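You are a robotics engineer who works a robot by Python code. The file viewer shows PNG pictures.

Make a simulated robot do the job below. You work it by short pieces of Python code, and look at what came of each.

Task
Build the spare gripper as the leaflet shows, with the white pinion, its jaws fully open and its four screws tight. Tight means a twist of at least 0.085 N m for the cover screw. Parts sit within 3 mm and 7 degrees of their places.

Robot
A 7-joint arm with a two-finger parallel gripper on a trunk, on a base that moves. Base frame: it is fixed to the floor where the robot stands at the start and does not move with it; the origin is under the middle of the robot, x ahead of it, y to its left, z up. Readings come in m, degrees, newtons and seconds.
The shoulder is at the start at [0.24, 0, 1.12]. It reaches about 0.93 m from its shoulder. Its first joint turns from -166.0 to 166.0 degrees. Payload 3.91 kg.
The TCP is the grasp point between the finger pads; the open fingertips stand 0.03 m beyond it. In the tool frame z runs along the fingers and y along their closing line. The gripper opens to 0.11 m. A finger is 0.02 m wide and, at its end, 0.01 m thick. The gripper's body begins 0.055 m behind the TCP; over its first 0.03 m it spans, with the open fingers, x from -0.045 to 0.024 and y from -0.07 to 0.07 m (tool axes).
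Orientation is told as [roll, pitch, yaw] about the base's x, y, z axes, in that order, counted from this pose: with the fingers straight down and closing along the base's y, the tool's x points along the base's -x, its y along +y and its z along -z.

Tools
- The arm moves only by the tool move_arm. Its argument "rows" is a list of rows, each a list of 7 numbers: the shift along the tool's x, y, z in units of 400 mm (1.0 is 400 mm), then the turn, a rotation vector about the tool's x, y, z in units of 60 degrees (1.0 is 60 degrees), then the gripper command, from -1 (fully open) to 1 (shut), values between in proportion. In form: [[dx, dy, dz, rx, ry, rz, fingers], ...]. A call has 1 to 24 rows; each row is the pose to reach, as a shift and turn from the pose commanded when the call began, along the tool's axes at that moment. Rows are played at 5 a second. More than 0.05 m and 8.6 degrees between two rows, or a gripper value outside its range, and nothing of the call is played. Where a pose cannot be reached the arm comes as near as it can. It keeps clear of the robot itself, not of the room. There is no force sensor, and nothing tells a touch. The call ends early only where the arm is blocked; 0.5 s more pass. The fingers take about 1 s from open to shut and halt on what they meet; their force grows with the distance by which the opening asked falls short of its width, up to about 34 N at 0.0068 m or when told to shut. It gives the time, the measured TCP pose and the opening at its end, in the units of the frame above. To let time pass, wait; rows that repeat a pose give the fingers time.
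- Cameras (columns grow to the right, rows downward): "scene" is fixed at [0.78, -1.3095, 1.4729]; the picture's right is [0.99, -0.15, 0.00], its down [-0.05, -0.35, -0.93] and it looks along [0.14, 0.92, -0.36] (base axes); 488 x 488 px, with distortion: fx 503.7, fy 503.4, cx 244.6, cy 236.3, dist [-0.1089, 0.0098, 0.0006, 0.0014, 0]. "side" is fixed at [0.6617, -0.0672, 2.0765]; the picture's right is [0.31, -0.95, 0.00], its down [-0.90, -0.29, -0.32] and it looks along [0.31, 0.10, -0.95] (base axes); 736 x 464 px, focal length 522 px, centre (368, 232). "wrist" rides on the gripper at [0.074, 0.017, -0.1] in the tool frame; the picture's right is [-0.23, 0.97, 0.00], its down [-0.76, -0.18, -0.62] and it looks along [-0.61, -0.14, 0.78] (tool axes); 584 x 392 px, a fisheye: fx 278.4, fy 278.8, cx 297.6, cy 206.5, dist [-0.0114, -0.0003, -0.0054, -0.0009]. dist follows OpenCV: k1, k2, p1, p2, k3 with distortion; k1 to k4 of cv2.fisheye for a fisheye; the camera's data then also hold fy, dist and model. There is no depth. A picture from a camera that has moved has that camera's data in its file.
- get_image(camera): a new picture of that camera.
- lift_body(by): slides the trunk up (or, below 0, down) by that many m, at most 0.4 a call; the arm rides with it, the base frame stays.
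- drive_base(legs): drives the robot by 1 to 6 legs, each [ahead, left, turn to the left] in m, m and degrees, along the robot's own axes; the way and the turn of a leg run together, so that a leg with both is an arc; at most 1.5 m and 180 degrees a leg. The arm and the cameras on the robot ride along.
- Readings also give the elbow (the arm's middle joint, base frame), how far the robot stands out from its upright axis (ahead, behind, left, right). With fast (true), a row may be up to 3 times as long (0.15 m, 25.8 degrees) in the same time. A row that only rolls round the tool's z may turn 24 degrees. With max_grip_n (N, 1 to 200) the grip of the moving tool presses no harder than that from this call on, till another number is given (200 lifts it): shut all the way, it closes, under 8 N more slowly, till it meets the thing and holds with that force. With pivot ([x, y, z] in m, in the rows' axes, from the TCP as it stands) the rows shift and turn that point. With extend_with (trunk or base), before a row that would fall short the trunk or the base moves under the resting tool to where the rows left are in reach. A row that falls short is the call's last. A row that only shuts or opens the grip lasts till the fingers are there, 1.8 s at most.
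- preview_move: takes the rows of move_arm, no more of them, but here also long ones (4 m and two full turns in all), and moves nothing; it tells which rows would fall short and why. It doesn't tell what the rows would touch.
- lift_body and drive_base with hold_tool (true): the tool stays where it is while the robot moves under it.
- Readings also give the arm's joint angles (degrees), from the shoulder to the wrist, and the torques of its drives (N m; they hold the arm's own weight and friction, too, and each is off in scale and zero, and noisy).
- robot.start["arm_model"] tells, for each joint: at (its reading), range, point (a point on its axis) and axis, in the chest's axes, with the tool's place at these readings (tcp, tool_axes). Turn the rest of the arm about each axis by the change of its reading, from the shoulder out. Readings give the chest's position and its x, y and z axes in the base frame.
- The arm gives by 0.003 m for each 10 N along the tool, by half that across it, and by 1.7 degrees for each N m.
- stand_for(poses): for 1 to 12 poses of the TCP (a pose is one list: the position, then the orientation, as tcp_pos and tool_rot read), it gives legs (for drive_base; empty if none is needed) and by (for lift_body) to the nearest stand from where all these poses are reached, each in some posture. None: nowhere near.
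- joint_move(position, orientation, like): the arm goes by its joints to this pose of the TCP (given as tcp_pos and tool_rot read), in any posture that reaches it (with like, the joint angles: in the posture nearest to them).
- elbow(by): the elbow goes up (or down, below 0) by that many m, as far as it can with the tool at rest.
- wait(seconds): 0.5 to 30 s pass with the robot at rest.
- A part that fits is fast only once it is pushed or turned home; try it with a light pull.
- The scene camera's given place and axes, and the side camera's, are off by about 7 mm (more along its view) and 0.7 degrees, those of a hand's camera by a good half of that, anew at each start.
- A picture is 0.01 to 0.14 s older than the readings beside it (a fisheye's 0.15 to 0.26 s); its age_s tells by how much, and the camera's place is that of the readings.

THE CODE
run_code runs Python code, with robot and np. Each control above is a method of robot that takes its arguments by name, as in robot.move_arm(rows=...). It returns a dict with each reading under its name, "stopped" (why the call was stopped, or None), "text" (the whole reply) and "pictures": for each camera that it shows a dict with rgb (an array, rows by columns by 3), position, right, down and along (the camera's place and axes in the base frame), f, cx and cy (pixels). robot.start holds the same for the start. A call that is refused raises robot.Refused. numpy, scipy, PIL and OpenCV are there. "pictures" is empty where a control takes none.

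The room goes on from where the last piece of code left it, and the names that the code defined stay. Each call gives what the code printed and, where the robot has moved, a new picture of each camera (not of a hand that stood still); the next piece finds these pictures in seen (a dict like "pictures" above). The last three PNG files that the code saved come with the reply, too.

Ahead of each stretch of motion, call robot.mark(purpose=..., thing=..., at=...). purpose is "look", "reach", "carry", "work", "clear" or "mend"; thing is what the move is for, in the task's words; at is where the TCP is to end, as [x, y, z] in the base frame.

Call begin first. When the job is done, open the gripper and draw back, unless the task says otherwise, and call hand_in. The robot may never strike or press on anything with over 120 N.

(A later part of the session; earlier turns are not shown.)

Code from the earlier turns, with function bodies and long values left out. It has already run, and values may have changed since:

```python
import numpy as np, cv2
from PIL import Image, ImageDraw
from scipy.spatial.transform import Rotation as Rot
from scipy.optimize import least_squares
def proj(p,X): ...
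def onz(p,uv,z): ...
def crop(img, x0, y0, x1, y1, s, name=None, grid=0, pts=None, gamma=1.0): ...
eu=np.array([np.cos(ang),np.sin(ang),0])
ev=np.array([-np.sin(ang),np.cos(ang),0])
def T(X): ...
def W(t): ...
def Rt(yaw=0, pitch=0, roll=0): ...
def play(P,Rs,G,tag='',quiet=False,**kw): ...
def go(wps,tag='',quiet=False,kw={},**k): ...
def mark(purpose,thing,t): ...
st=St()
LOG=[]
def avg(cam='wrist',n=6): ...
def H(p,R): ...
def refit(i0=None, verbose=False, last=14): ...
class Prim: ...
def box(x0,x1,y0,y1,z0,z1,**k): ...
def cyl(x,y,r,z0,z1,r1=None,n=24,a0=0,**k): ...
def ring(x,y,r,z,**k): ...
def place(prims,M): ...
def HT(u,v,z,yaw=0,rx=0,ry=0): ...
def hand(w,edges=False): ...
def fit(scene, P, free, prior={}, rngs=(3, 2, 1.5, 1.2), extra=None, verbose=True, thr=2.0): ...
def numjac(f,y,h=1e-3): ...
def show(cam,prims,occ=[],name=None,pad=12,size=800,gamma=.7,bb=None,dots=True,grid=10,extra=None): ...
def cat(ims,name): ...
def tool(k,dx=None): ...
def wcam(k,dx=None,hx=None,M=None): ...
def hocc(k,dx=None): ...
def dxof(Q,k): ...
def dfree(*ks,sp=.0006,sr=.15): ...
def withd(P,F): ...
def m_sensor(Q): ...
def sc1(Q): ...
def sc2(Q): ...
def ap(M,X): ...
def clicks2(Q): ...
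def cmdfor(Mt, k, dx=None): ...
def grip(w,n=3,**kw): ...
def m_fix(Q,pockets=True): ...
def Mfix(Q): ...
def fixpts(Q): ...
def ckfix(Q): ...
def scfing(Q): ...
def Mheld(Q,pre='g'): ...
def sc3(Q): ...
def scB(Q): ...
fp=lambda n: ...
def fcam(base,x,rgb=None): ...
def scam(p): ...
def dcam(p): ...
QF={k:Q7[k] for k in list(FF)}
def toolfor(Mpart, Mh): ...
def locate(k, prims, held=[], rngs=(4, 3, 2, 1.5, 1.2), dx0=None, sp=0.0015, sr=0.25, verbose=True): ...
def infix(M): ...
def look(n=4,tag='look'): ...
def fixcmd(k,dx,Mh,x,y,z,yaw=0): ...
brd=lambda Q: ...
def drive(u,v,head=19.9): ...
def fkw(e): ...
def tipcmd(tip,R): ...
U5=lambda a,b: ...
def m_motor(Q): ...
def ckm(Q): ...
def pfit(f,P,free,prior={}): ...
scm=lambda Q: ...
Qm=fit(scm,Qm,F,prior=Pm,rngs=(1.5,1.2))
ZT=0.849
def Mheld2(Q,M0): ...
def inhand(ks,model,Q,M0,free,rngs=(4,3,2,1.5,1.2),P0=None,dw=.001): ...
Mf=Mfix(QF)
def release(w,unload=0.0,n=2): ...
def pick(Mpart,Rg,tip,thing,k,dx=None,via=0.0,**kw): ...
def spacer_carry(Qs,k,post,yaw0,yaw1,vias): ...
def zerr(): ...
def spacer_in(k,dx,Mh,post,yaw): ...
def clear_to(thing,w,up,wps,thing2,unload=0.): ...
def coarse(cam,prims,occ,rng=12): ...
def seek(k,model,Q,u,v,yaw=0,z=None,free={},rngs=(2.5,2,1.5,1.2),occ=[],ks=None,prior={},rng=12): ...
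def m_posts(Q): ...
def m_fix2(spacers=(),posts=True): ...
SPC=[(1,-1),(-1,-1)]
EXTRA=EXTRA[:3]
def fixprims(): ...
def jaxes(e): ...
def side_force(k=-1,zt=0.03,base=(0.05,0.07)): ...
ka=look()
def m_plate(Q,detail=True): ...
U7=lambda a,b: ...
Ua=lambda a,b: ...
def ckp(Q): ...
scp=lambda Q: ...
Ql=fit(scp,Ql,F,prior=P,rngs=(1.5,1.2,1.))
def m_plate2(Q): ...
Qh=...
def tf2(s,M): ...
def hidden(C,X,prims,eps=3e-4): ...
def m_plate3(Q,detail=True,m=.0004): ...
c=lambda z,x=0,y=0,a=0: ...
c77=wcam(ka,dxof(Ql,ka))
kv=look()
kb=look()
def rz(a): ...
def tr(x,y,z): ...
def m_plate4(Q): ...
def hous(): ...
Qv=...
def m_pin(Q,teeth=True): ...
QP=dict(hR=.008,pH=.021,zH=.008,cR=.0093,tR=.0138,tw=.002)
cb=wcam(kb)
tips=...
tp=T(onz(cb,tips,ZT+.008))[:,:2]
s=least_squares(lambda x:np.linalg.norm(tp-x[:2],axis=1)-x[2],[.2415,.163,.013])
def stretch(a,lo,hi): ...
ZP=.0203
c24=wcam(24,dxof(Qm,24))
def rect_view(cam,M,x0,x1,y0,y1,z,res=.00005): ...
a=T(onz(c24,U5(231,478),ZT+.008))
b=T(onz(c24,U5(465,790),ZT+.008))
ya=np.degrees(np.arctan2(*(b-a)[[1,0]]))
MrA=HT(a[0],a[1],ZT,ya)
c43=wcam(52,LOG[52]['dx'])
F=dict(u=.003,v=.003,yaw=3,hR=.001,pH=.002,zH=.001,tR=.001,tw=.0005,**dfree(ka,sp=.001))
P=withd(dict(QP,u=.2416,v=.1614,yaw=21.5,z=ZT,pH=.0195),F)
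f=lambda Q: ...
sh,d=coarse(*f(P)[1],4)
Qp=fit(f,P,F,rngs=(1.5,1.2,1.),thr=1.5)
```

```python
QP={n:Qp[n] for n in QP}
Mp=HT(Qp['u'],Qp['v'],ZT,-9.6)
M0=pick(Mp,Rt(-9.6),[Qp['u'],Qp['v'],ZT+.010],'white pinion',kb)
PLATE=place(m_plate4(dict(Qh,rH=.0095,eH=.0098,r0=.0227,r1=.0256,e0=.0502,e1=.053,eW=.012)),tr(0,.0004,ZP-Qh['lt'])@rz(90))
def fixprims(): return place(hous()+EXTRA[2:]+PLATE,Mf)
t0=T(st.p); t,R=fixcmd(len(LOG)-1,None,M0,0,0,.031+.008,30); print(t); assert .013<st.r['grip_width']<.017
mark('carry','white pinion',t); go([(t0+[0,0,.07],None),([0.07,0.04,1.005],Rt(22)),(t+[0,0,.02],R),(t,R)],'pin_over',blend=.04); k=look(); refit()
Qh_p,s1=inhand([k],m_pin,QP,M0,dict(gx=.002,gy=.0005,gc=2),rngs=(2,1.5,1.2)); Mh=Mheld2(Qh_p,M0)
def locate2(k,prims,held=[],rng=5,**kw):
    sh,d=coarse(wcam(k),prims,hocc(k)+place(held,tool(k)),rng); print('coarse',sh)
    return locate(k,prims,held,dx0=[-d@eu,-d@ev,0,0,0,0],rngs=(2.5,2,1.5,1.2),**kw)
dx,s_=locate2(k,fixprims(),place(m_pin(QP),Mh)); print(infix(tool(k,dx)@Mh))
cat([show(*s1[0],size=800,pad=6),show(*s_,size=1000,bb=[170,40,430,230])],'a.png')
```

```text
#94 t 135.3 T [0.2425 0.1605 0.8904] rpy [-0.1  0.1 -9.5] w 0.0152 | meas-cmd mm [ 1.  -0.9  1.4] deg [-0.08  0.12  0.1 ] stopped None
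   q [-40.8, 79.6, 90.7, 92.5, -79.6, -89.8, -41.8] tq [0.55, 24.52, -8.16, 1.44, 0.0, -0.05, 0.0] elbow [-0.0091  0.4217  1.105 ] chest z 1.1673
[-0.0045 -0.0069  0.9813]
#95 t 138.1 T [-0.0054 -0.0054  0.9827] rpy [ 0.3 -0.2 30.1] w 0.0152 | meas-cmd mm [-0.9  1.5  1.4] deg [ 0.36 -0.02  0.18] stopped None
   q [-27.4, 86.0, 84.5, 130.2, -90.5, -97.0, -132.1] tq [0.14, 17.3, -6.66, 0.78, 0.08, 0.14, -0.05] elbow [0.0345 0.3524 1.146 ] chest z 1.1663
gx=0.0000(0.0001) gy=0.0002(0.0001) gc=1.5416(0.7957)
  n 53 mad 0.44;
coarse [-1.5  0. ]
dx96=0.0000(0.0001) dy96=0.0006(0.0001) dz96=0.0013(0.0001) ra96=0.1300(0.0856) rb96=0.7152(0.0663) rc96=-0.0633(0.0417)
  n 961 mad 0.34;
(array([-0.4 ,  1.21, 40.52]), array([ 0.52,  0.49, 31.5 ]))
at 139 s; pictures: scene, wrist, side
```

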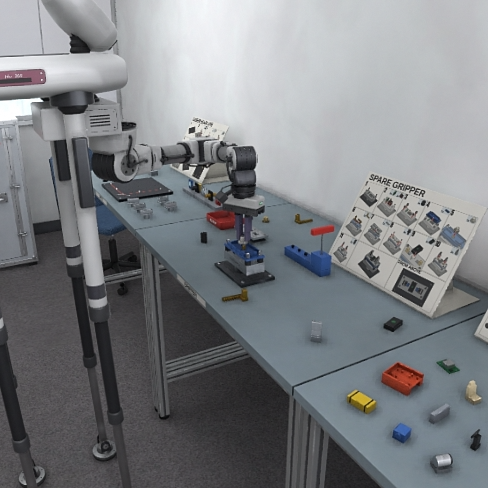

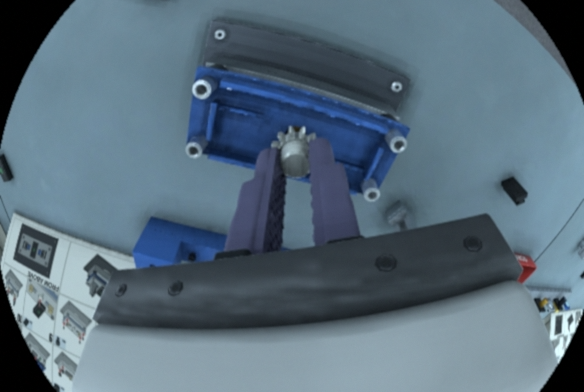

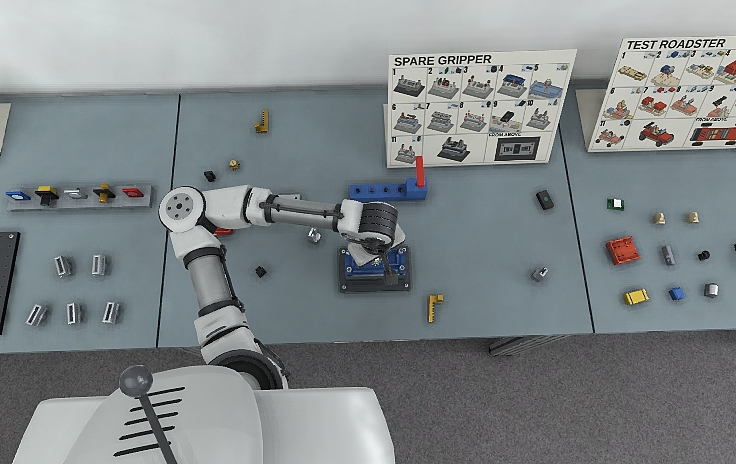

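```python
def noedge(ps): return [Prim(p.b,p.t,p.smooth,False,p.solid,p.use) for p in ps]
def tops(posts=True):
    o=[]
    for x in(-1,1):
        for y in(-1,1):
            if posts: o+=[cyl(x*.02,y*.06,.0055,.02,.0323,use='t'),ring(x*.02,y*.06,.003,.0323)]
            o+=[ring(x*QF['oa'],y*QF['ob'],QF['oR'],QF['oz'],n=16),ring(x*QF['oa'],y*QF['ob'],QF['or'],QF['oz'],n=12)]
    return o
def fixprims(): return place(tops()+noedge([box(-.029,.029,-.069,.069,-.028,0)]+PLATE),Mf)
dx,s_=locate2(k,fixprims(),place(m_pin(QP),Mh)); print(infix(tool(k,dx)@Mh))
show(*s1[0],size=800,pad=6,name='p1.png'); show(s_[0],place(hous()+EXTRA[2:]+PLATE,Mf),s_[2],size=1200,bb=[170,20,430,220],name='p2.png')
```

```text
coarse [-1.5  0. ]
dx96=-0.0008(0.0001) dy96=0.0004(0.0001) dz96=0.0013(0.0001) ra96=0.2089(0.0934) rb96=0.2279(0.0905) rc96=-0.0676(0.0552)
  n 244 mad 0.21;
(array([-0.83,  1.01, 40.47]), array([ 0.33,  0.03, 31.49]))
at 139 s; pictures: p1.png, p2.png
```

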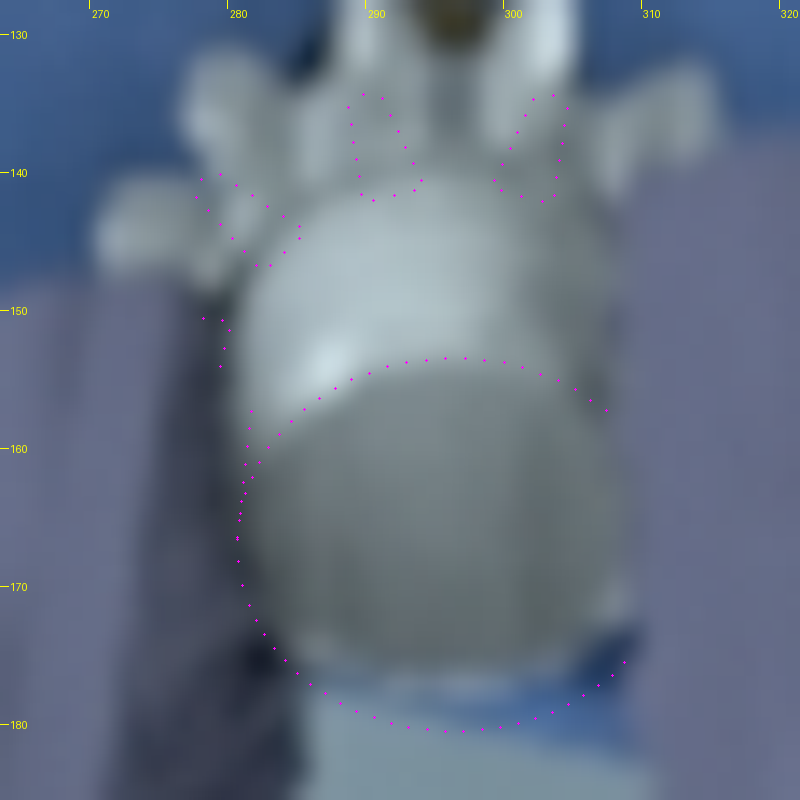

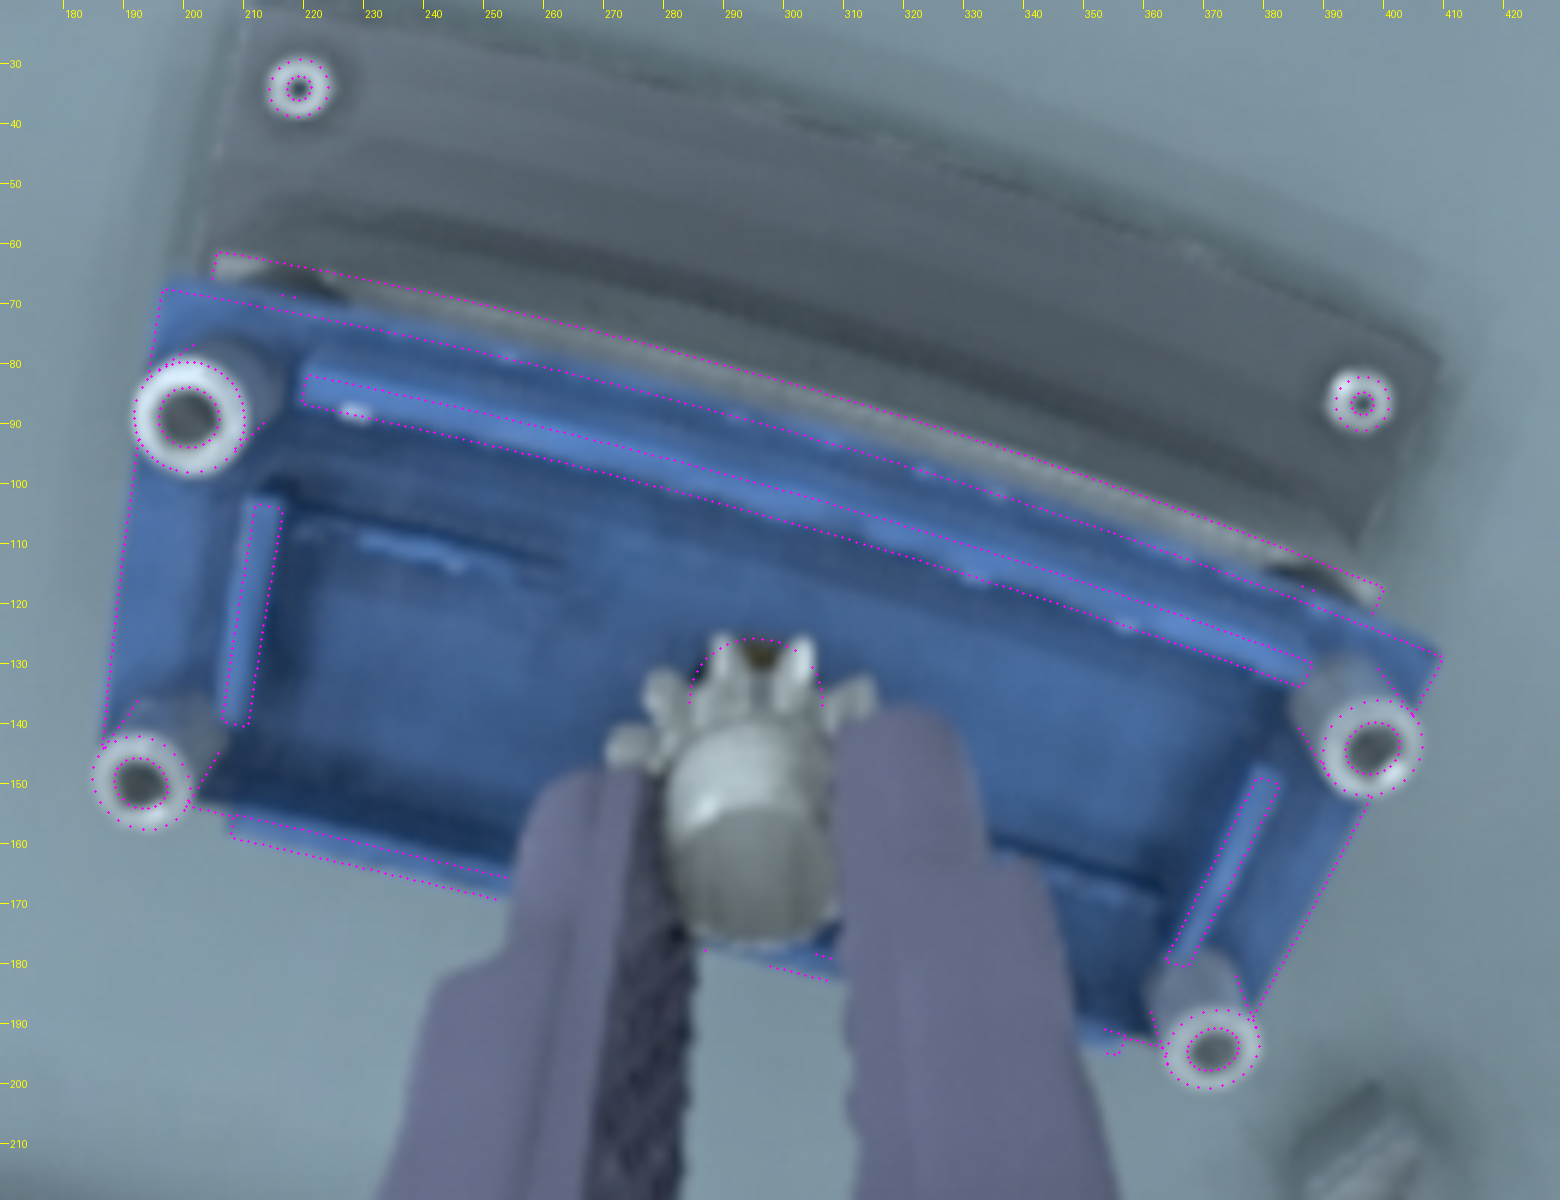

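```python
def m_pin2(Q):
    o=[cyl(0,0,Q['hR'],Q['zH'],Q['pH'],use='tv'),cyl(0,0,Q['cR'],0,Q['zH'],edges=False)]
    for i in range(12):
        w0,w1=Q['tw']/2+.0004,Q['tw']/2-.0002; l=lambda z:[[Q['cR'],-w0,z],[Q['tR'],-w1,z],[Q['tR'],w1,z],[Q['cR'],w0,z]]
        o.append(Prim(l(0),l(Q['zH']),use='btv').tf(rz(30*i)))
    return o
ct=wcam(k,M=np.eye(4)); ims=[crop(ct['rgb'],262,118,326,186,9,grid=10)]
for gb in(8,16):
    Mx=M0@tr(0,0,.0145)@H([0,0,0],Rot.from_euler('y',gb,degrees=True).as_matrix())@tr(0,0,-.0145)
    ims.append(show(ct,place(m_pin2(QP),Mx),hand(.016),bb=[262,118,326,186],size=612,gamma=1))
cat(ims,'p1.png')
scC=avg('scene',8); crop(scC['rgb'],225,220,262,262,24,'p2.png',grid=5)
print(LOG[93]['tag'],LOG[93]['pm'][2],LOG[93]['tq'],LOG[94]['tq'],[ (j,list(LOG[j]['pics'])) for j in(93,94,95)])
```

```text
down 0.8905 [1.07, 23.82, -7.51, 1.71, 0.06, 0.12, 0.05] [0.55, 24.52, -8.16, 1.44, 0.0, -0.05, 0.0] [(93, []), (94, []), (95, [])]
at 139 s; pictures: p1.png, p2.png
```

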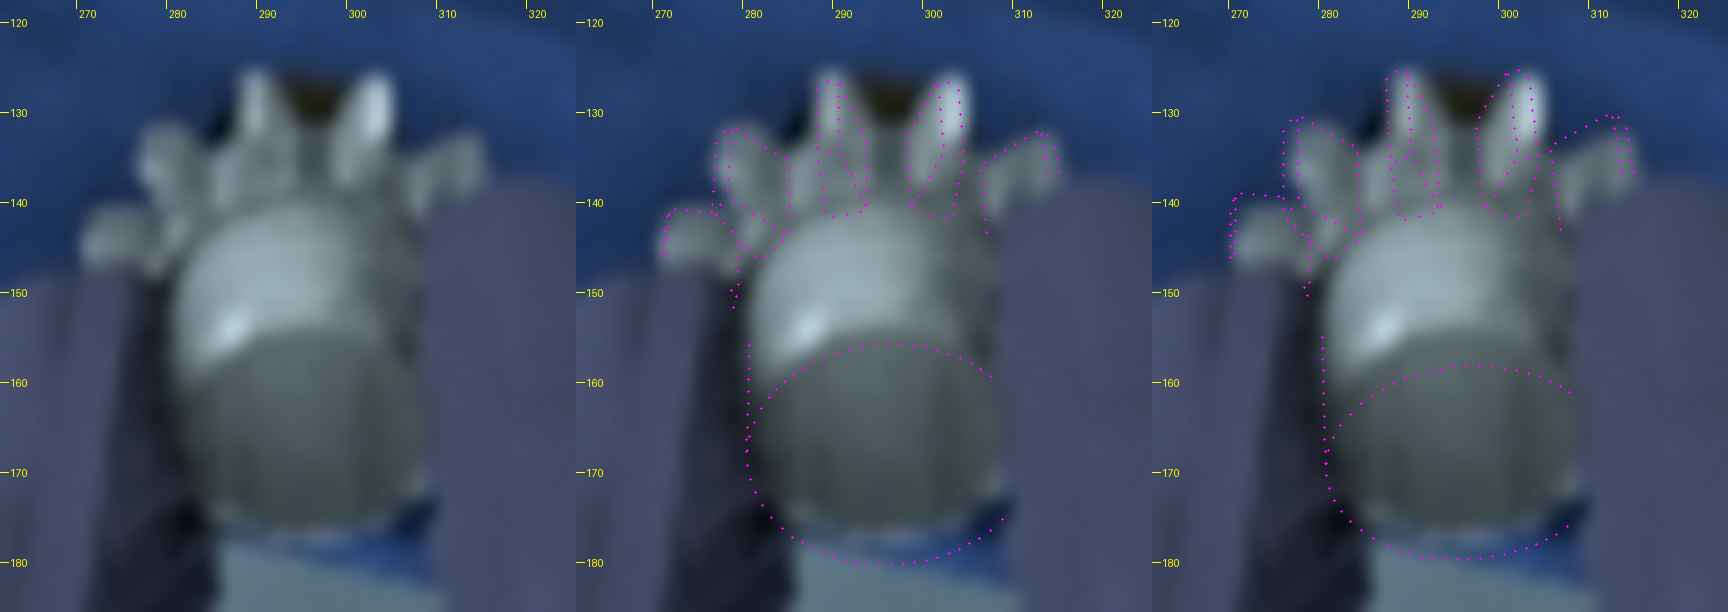

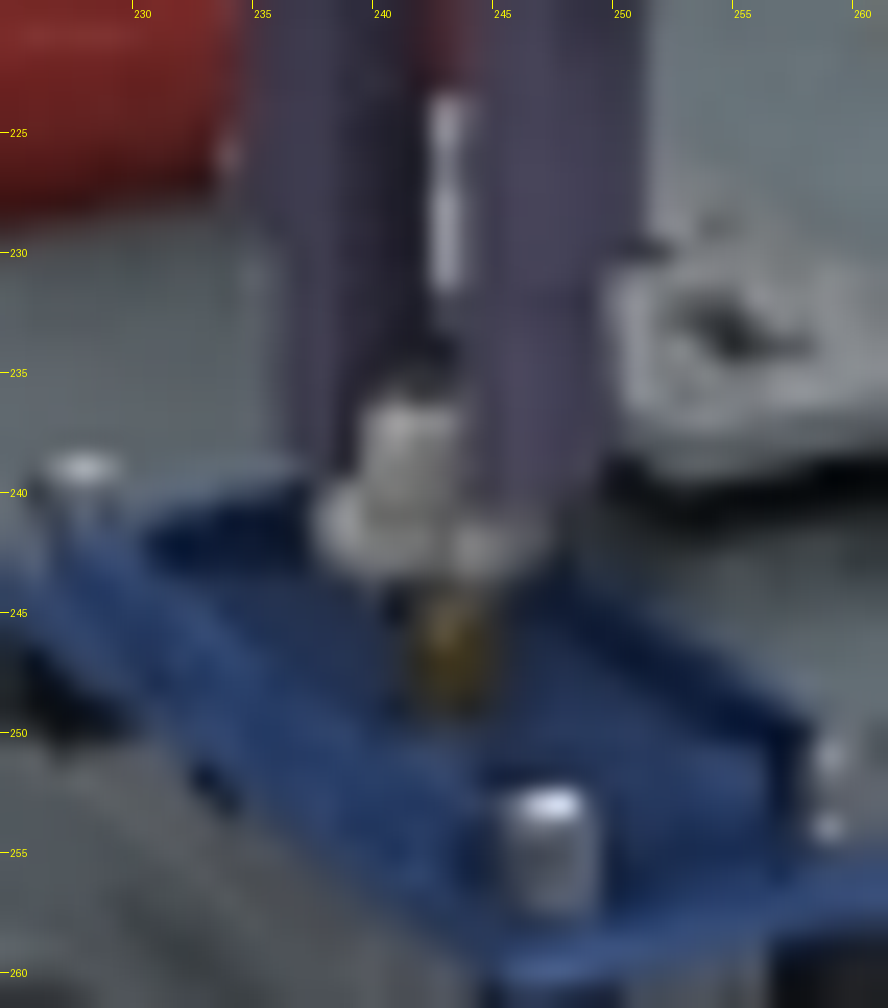

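```python
def m_pin3(Q):
    c=Q['ch']; o=[cyl(0,0,Q['hR'],Q['zH'],Q['pH']-c,use='v'),cyl(0,0,Q['hR'],Q['pH']-c,Q['pH'],r1=Q['hR']-c,use='tv'),cyl(0,0,Q['cR'],0,Q['zH'],use='b')]
    for i in range(12):
        w0,w1=Q['tw']/2+.0004,Q['tw']/2-.0002; l=lambda z:[[Q['cR']-.0003,-w0,z],[Q['tR'],-w1,z],[Q['tR'],w1,z],[Q['cR']-.0003,w0,z]]
        o.append(Prim(l(0),l(Q['zH']),use='bv').tf(rz(30*i)))
    return o
def silmask(cam,prims,bb,ss=6):
    m=np.zeros(((bb[3]-bb[1])*ss,(bb[2]-bb[0])*ss),np.uint8)
    for p in prims:
        if p.solid:
            uv=(proj(cam,np.vstack([p.b,p.t]))-bb[:2]+.5)*ss-.5; cv2.fillConvexPoly(m,np.round(cv2.convexHull(uv.astype(np.float32))*16).astype(np.int32),255,cv2.LINE_AA,4)
    return cv2.resize(m.astype(np.float32)/255,(bb[2]-bb[0],bb[3]-bb[1]),interpolation=cv2.INTER_AREA)
bb=[262,118,326,186]; I=ct['rgb'][bb[1]:bb[3],bb[0]:bb[2]]/255.; Il=I**2.2
al=np.clip((Il[...,0]/Il[...,2]-.12)/.6,0,1); red=Il[...,0]
Wm=np.zeros(red.shape); Wm[:30,:]=1; Wm[20:,46:]=0; Wm[27:,:20]=0; Wm[:16,29:39]=0; Wm[10:,20:44]=0; Wm[10:18,21:26]=0
tgt=np.clip((red-.012)/.085,0,1)
def Mt_(x): return M0@tr(x[0]*1e-3,x[1]*1e-3,x[2]*1e-3)@H([0,0,0],Rot.from_euler('yz',[x[3],x[4]],degrees=True).as_matrix())
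def model(x): return np.clip(cv2.GaussianBlur(silmask(ct,place(m_pin3(dict(QP,ch=.001,tR=x[5]*1e-3,tw=x[6]*1e-3,zH=x[7]*1e-3)),Mt_(x)),bb),(0,0),.8)*1.8,0,1)
out=[]
for gb in(0,4,8,12):
    fr=lambda y:np.r_[((model([y[0],y[1],y[2],gb,*y[3:]])-tgt)*Wm).ravel()/.1,y[2]/1.,(y[4]-14)/.3,(y[6]-8)/1]
    y0=np.array([-1.8,0,-.5,1,14,1.6,8.]); s=least_squares(fr,y0,jac=lambda y:numjac(fr,y,.1),max_nfev=25); x=[*s.x[:3],gb,*s.x[3:]]; print(gb,round(s.cost,1),np.round(s.x,2))
    out.append(show(ct,place(m_pin3(dict(QP,ch=.001,tR=x[5]*1e-3,tw=x[6]*1e-3,zH=x[7]*1e-3)),Mt_(x)),hand(.016),bb=bb,size=680,gamma=1))
cat(out[:3],'p1.png'); cat([crop(np.dstack([tgt*255,Wm*120,model(x)*255]),0,0,64,68,8)],'p2.png')
```

```text
0 401.0 [-0.75 -0.05 -1.05  0.05 13.83  1.39  6.44]
4 450.0 [-0.11 -0.24 -2.83  0.06 14.05  1.4   5.69]
8 518.3 [-0.4  -0.25 -2.88 -0.02 14.05  1.38  5.08]
12 612.0 [-0.61 -0.23 -3.28  0.06 14.08  1.28  4.64]
at 139 s; pictures: p1.png, p2.png
```

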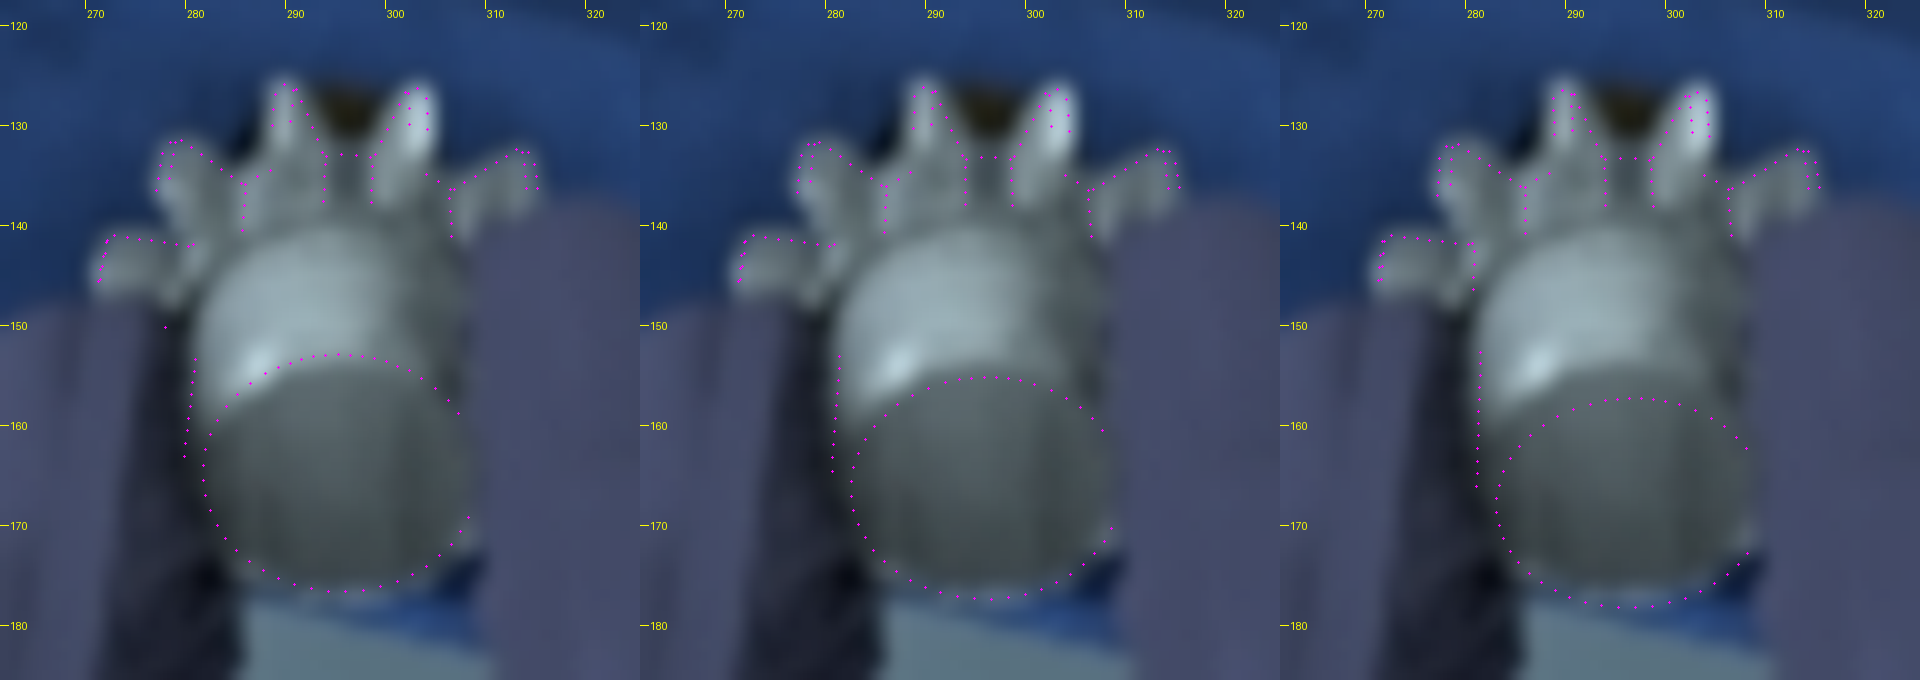

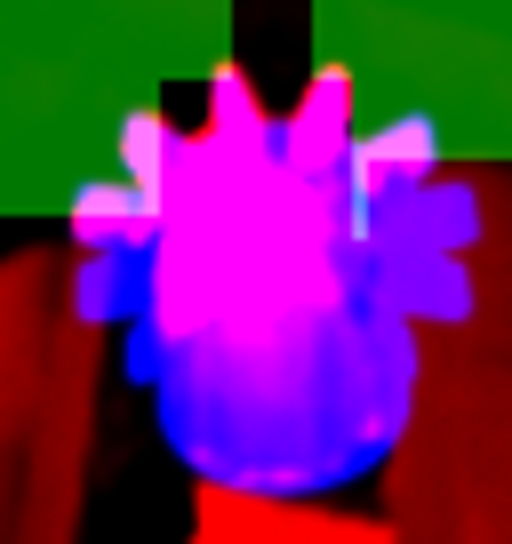

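```python
Mh=M0@tr(-.0007,0,-.001); print(infix(tool(k,dx)@Mh))
kp,dxp=k,list(dx); z0=zerr(); c=lambda z,a,x=0,y=0:fixcmd(kp,dxp,Mh,x,y,z,a)
mark('carry','white pinion',c(ZP,30)[0])
go([c(.034,30),c(.0275,30)],'pin_try',acc=.0015,vmax=.003,blend=.0005); k=look(); print('zerr',(zerr()-z0)*1000,side_force())
dx,s_=locate(k,fixprims(),place(m_pin(QP),Mh),dx0=dxp,rngs=(4,3,2,1.5,1.2),sp=.003); print(infix(tool(k,dx)@Mh))
show(s_[0],place(m_pin3(dict(QP,ch=.001,zH=.0065)),tool(k,dx)@Mh),hocc(k,dx),bb=[255,110,335,190],size=800,name='p1.png')
```

```text
(array([-1.35,  0.43, 39.47]), array([ 0.33,  0.04, 29.95]))
#97 t 140.1 T [-0.0021 -0.0063  0.9742] rpy [-0.5 -0.4 30. ] w 0.0152 | meas-cmd mm [1.1 0.7 4.7] deg [-0.02 -0.37  0.01] stopped None
   q [-27.6, 86.1, 85.8, 130.2, -89.2, -95.7, -131.8] tq [1.38, 14.89, -4.2, 1.19, 0.05, 0.71, -0.02] elbow [0.0342 0.3506 1.1444] chest z 1.1652
zerr 3.6289453925809623 [0.7 3.3]
dx98=-0.0011(0.0002) dy98=0.0007(0.0002) dz98=0.0017(0.0002) ra98=0.1674(0.1285) rb98=-0.2832(0.1338) rc98=0.0217(0.0804)
  n 137 mad 0.49;
(array([ 0.01,  0.26, 27.9 ]), array([-0.29, -0.42, 30.09]))
at 141 s; pictures: scene, wrist, side, p1.png
```

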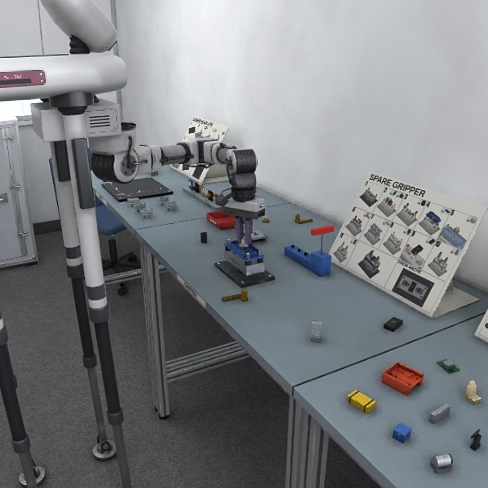

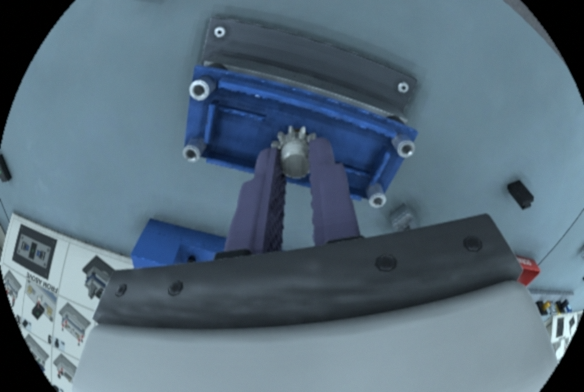

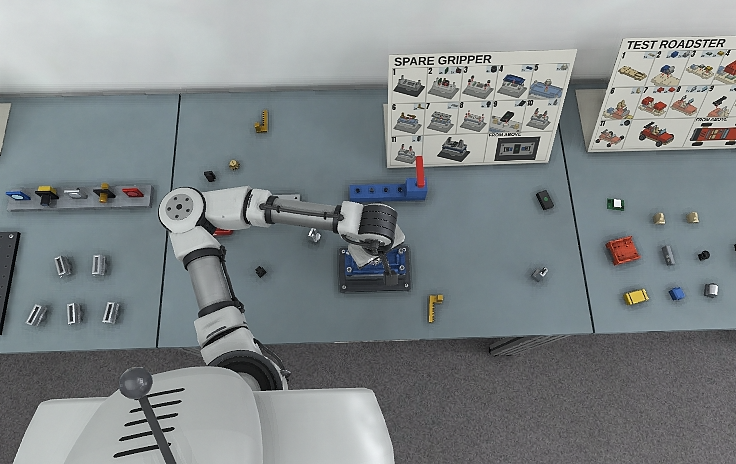

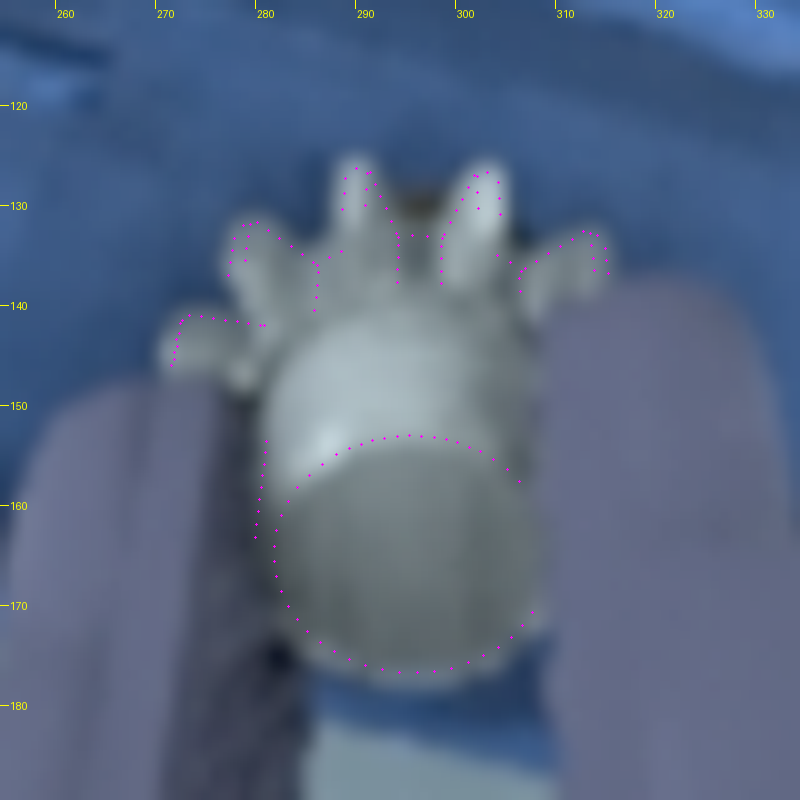

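```python
for e in LOG[-2:]: e['contact']=True
d0=np.array(dxp)+[0,0,.0036,0,0,0]
dx,s_=locate(k,fixprims(),place(m_pin(QP),Mh),dx0=d0,rngs=(2.5,2,1.5,1.2),sp=.003); print(infix(tool(k,dx)@Mh))
mark('work','white pinion',c(ZP,0)[0])
def twist(a0,a1,z,step=3.):
    n=int(abs(a1-a0)/step+.5); A_=np.linspace(a0,a1,n+1)[1:]; cs=[c(z,a) for a in A_]
    r=play([W(t) for t,R in cs],[R for t,R in cs],[st.g]*n,tag='twist'); LOG[-1]['contact']=True
    print('zerr',round((zerr()-z0)*1000,1),side_force())
twist(30,0,.029); k=look(); LOG[-1]['contact']=True
dx,s_=locate(k,fixprims(),place(m_pin(QP),Mh),dx0=np.array(dxp)+[0,0,zerr()-z0,0,0,0],rngs=(2.5,2,1.5,1.2),sp=.003); print(infix(tool(k,dx)@Mh))
show(s_[0],place(m_pin3(dict(QP,ch=.001,zH=.0065)),tool(k,dx)@Mh),hocc(k,dx),bb=[255,110,335,190],size=800,name='p1.png')
```

```text
dx98=-0.0000(0.0001) dy98=-0.0001(0.0001) dz98=0.0046(0.0001) ra98=0.1532(0.0904) rb98=-0.0328(0.0891) rc98=-0.0718(0.0539)
  n 241 mad 0.28;
(array([ 0.91, -0.58, 30.84]), array([-0.18, -0.2 , 30.  ]))
#99 t 142.8 T [-0.0016 -0.0064  0.9739] rpy [-0.2 -0.2  0.2] w 0.0152 | meas-cmd mm [1.5 0.8 2.9] deg [0.01 0.03 0.22] stopped None
   q [-27.8, 85.7, 86.0, 129.9, -89.2, -95.6, -101.7] tq [0.98, 15.5, -4.82, 1.66, 0.07, 0.19, 0.04] elbow [0.035  0.3536 1.1419] chest z 1.1659
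zerr 1.2 [0.  0.5]
dx100=0.0002(0.0001) dy100=0.0004(0.0001) dz100=0.0028(0.0001) ra100=0.0377(0.0882) rb100=0.3091(0.0870) rc100=0.0049(0.0534)
  n 244 mad 0.20;
(array([ 0.95, -0.1 , 30.5 ]), array([-0.17,  0.08,  0.07]))
at 143 s; pictures: scene, wrist, side, p1.png
```

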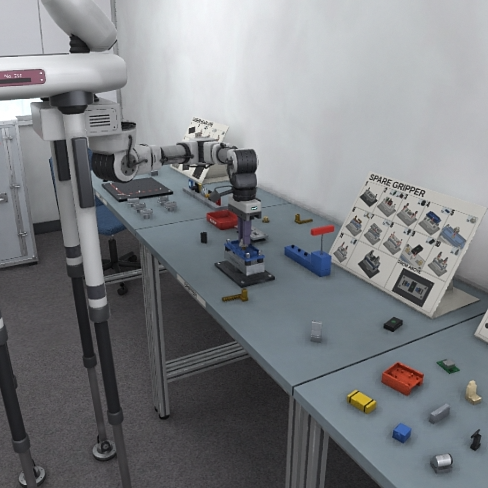

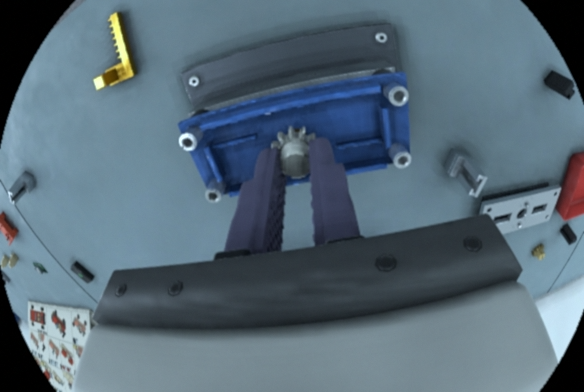

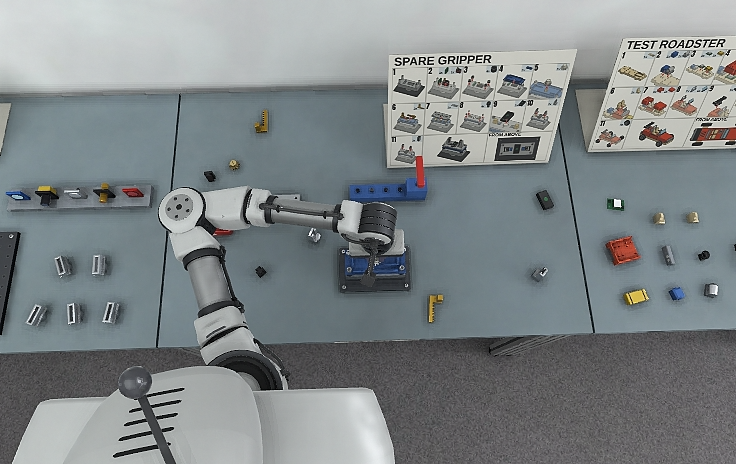

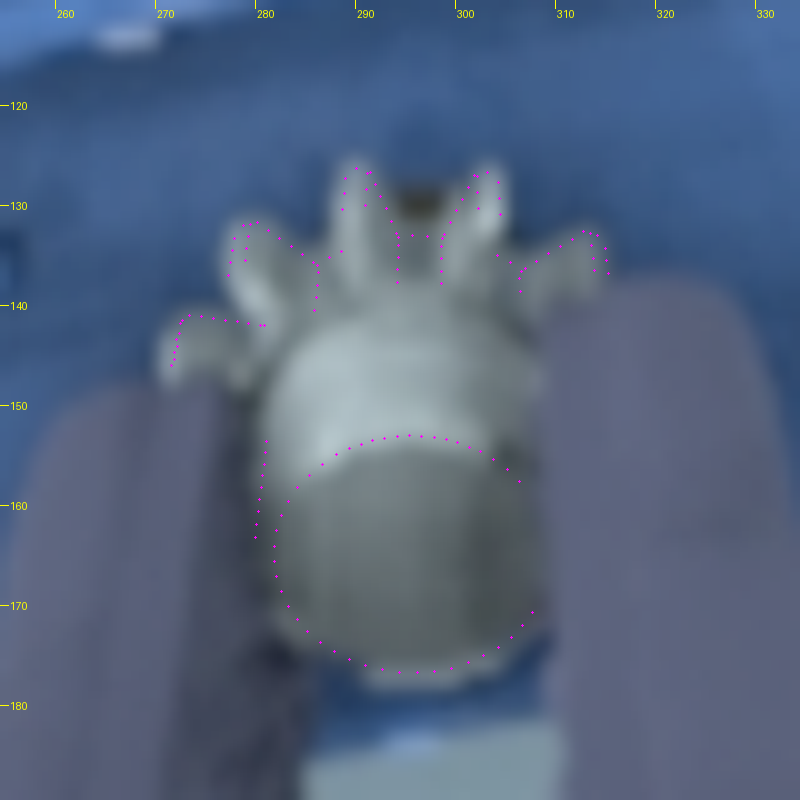

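```python
def pinlook(dz=None):
    global k,dx
    k=look(); LOG[-1]['contact']=True; d0=np.array(dx); d0[2]=dxp[2]+zerr()-z0
    dx,s_=locate(k,fixprims(),place(m_pin(QP),Mh),dx0=d0,rngs=(3,2.5,2,1.5,1.2),sp=.003); print(infix(tool(k,dx)@Mh),side_force(),LOG[-1]['tq'][6]); return s_
go([c(.029,0,-.0011,0)],'pin_shift',acc=.001); LOG[-1]['contact']=True
s_=pinlook()
```

```text
#101 t 143.8 T [-0.0029 -0.0074  0.9747] rpy [-0.2 -0.1  0.3] w 0.0152 | meas-cmd mm [ 1.3 -0.1  3.7] deg [0.01 0.13 0.32] stopped None
   q [-27.7, 85.8, 86.0, 129.9, -89.2, -95.7, -101.7] tq [1.52, 16.06, -4.36, 0.4, 0.04, 0.46, -0.04] elbow [0.0363 0.3513 1.1406] chest z 1.1658
dx102=0.0013(0.0001) dy102=0.0003(0.0001) dz102=0.0027(0.0001) ra102=0.1526(0.0897) rb102=0.3050(0.0887) rc102=0.0130(0.0550)
  n 243 mad 0.22;
(array([ 0.87, -0.17, 30.44]), array([-0.06,  0.08,  0.08])) [1.9 3.2] -0.06
at 144 s; pictures: scene, wrist, side
```

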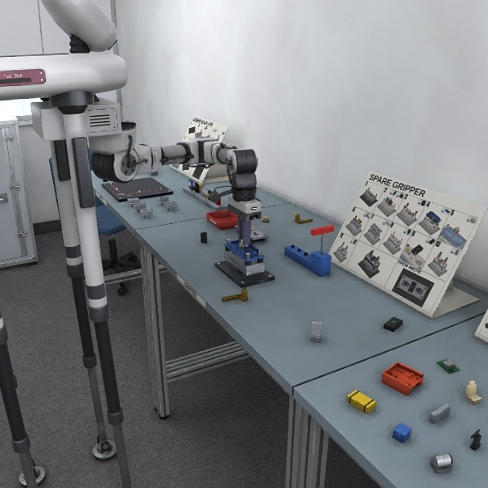

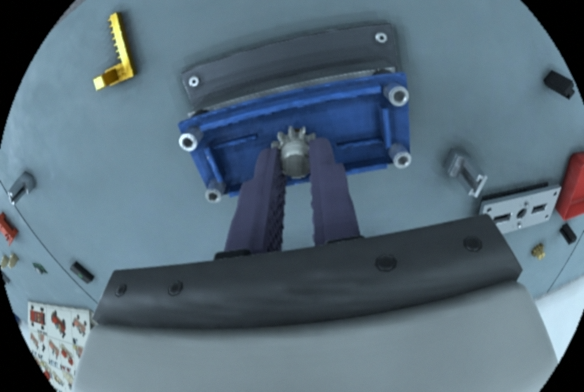

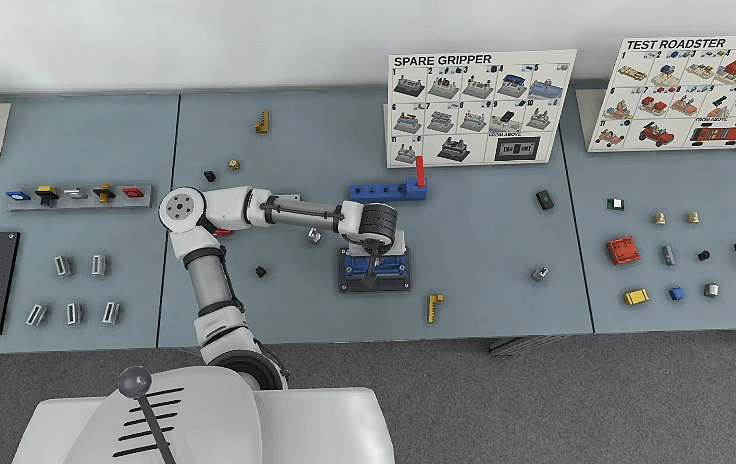

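```python
c0=c; c=lambda z,a,x=0,y=0:c0(z,a,x-.0008,y)
twist(0,-15,.029); s_=pinlook()
if infix(tool(k,dx)@Mh)[0][2]>29.9:
    twist(-15,-30,.029); s_=pinlook()
show(s_[0],place(m_pin3(dict(QP,ch=.001,zH=.0065)),tool(k,dx)@Mh),hocc(k,dx),bb=[255,110,335,190],size=800,name='p1.png')
```

```text
#103 t 145.7 T [-0.0022 -0.0055  0.975 ] rpy [  0.   -0.1 -14.7] w 0.0152 | meas-cmd mm [1.7 2.  4. ] deg [0.18 0.13 0.32] stopped None
   q [-27.5, 85.5, 85.9, 129.9, -89.1, -96.0, -86.9] tq [1.84, 15.69, -4.96, 0.92, -0.01, 0.49, -0.02] elbow [0.0364 0.3539 1.1371] chest z 1.1658
zerr 1.7 [0.6 1.7]
dx104=0.0006(0.0001) dy104=-0.0001(0.0001) dz104=0.0023(0.0001) ra104=0.2533(0.0853) rb104=0.1768(0.0886) rc104=-0.0951(0.0509)
  n 218 mad 0.20;
(array([ 0.57, -0.41, 30.02]), array([  0.06,  -0.04, -15.03])) [0.6 2.2] -0.09
#105 t 147.5 T [-0.0034 -0.0065  0.97  ] rpy [ -0.3  -0.3 -30. ] w 0.0152 | meas-cmd mm [ 0.5  1.1 -1. ] deg [-0.2   0.12  0.01] stopped None
   q [-27.7, 86.2, 86.3, 130.0, -89.3, -94.9, -71.8] tq [0.12, 17.7, -7.86, 1.1, -0.04, 0.11, 0.05] elbow [0.0338 0.35   1.1424] chest z 1.1644
zerr -1.8 [0.4 0.1]
dx106=0.0003(0.0001) dy106=-0.0002(0.0001) dz106=-0.0015(0.0001) ra106=-0.0692(0.0851) rb106=0.1536(0.1000) rc106=-0.1395(0.0518)
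  n 195 mad 0.20;
(array([ 0.34, -0.83, 26.25]), array([ -0.2 ,  -0.2 , -30.07])) [ 0.2 -0.3] -0.01
at 148 s; pictures: scene, wrist, side, p1.png
```

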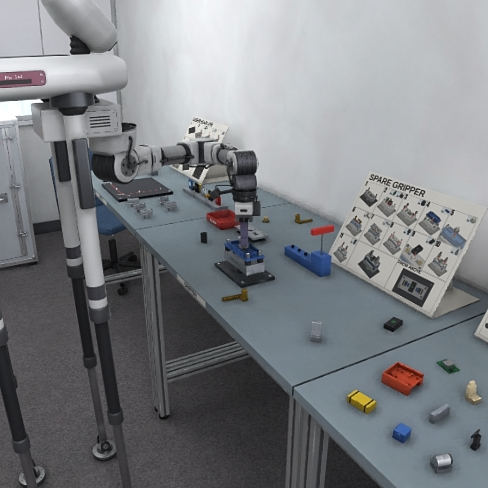

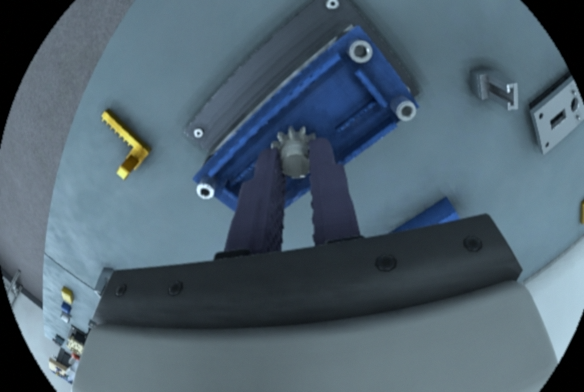

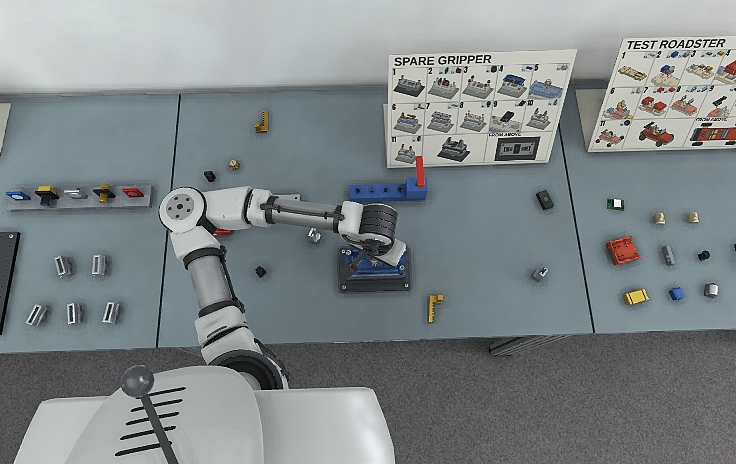

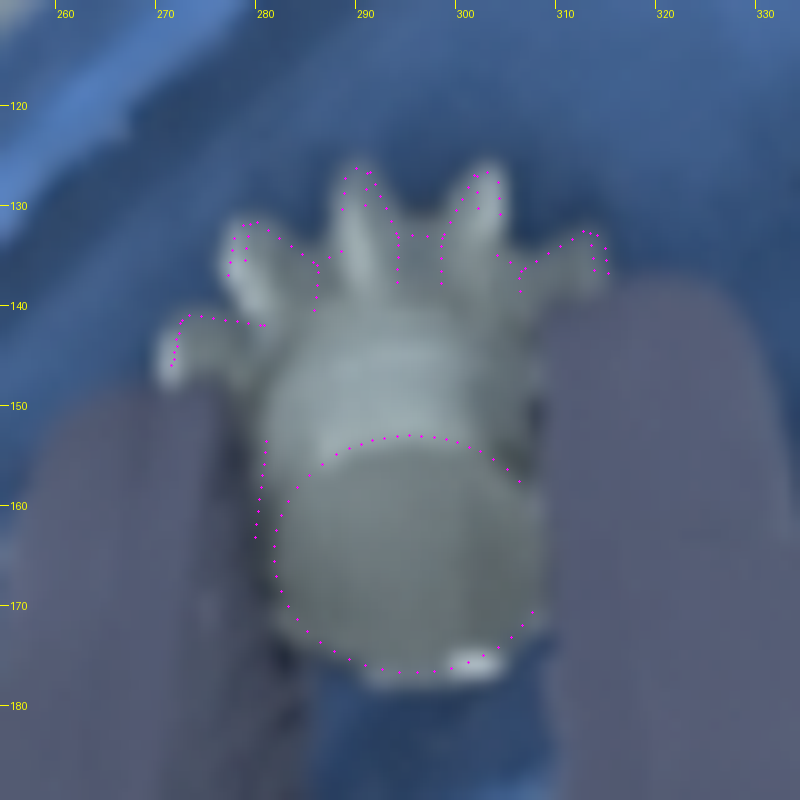

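```python
t=T(st.p)-[0,0,.0095]; mark('work','white pinion',t)
go([(t,None)],'pin_in',acc=.0015,vmax=.003); LOG[-1]['contact']=True
s_=pinlook()
show(s_[0],place(m_pin3(dict(QP,ch=.001,zH=.0065)),tool(k,dx)@Mh),hocc(k,dx),bb=[255,110,335,190],size=800,name='p1.png')
```

```text
#107 t 149.2 T [-0.003  -0.0083  0.9641] rpy [ -0.3  -0.3 -29.9] w 0.0152 | meas-cmd mm [ 0.9 -0.6  2.6] deg [-0.2   0.12  0.11] stopped None
   q [-27.7, 85.6, 87.3, 130.0, -88.2, -94.6, -71.8] tq [1.1, 16.04, -5.54, 1.17, 0.04, 0.06, -0.06] elbow [0.0344 0.3505 1.1406] chest z 1.1647
dx108=0.0003(0.0001) dy108=-0.0003(0.0001) dz108=0.0012(0.0001) ra108=-0.0314(0.0836) rb108=0.1712(0.0957) rc108=-0.0485(0.0516)
  n 209 mad 0.20;
(array([ 0.34, -0.84, 19.43]), array([ -0.18,  -0.17, -29.98])) [0.5 0.3] 0.02
at 150 s; pictures: scene, wrist, side, p1.png
```

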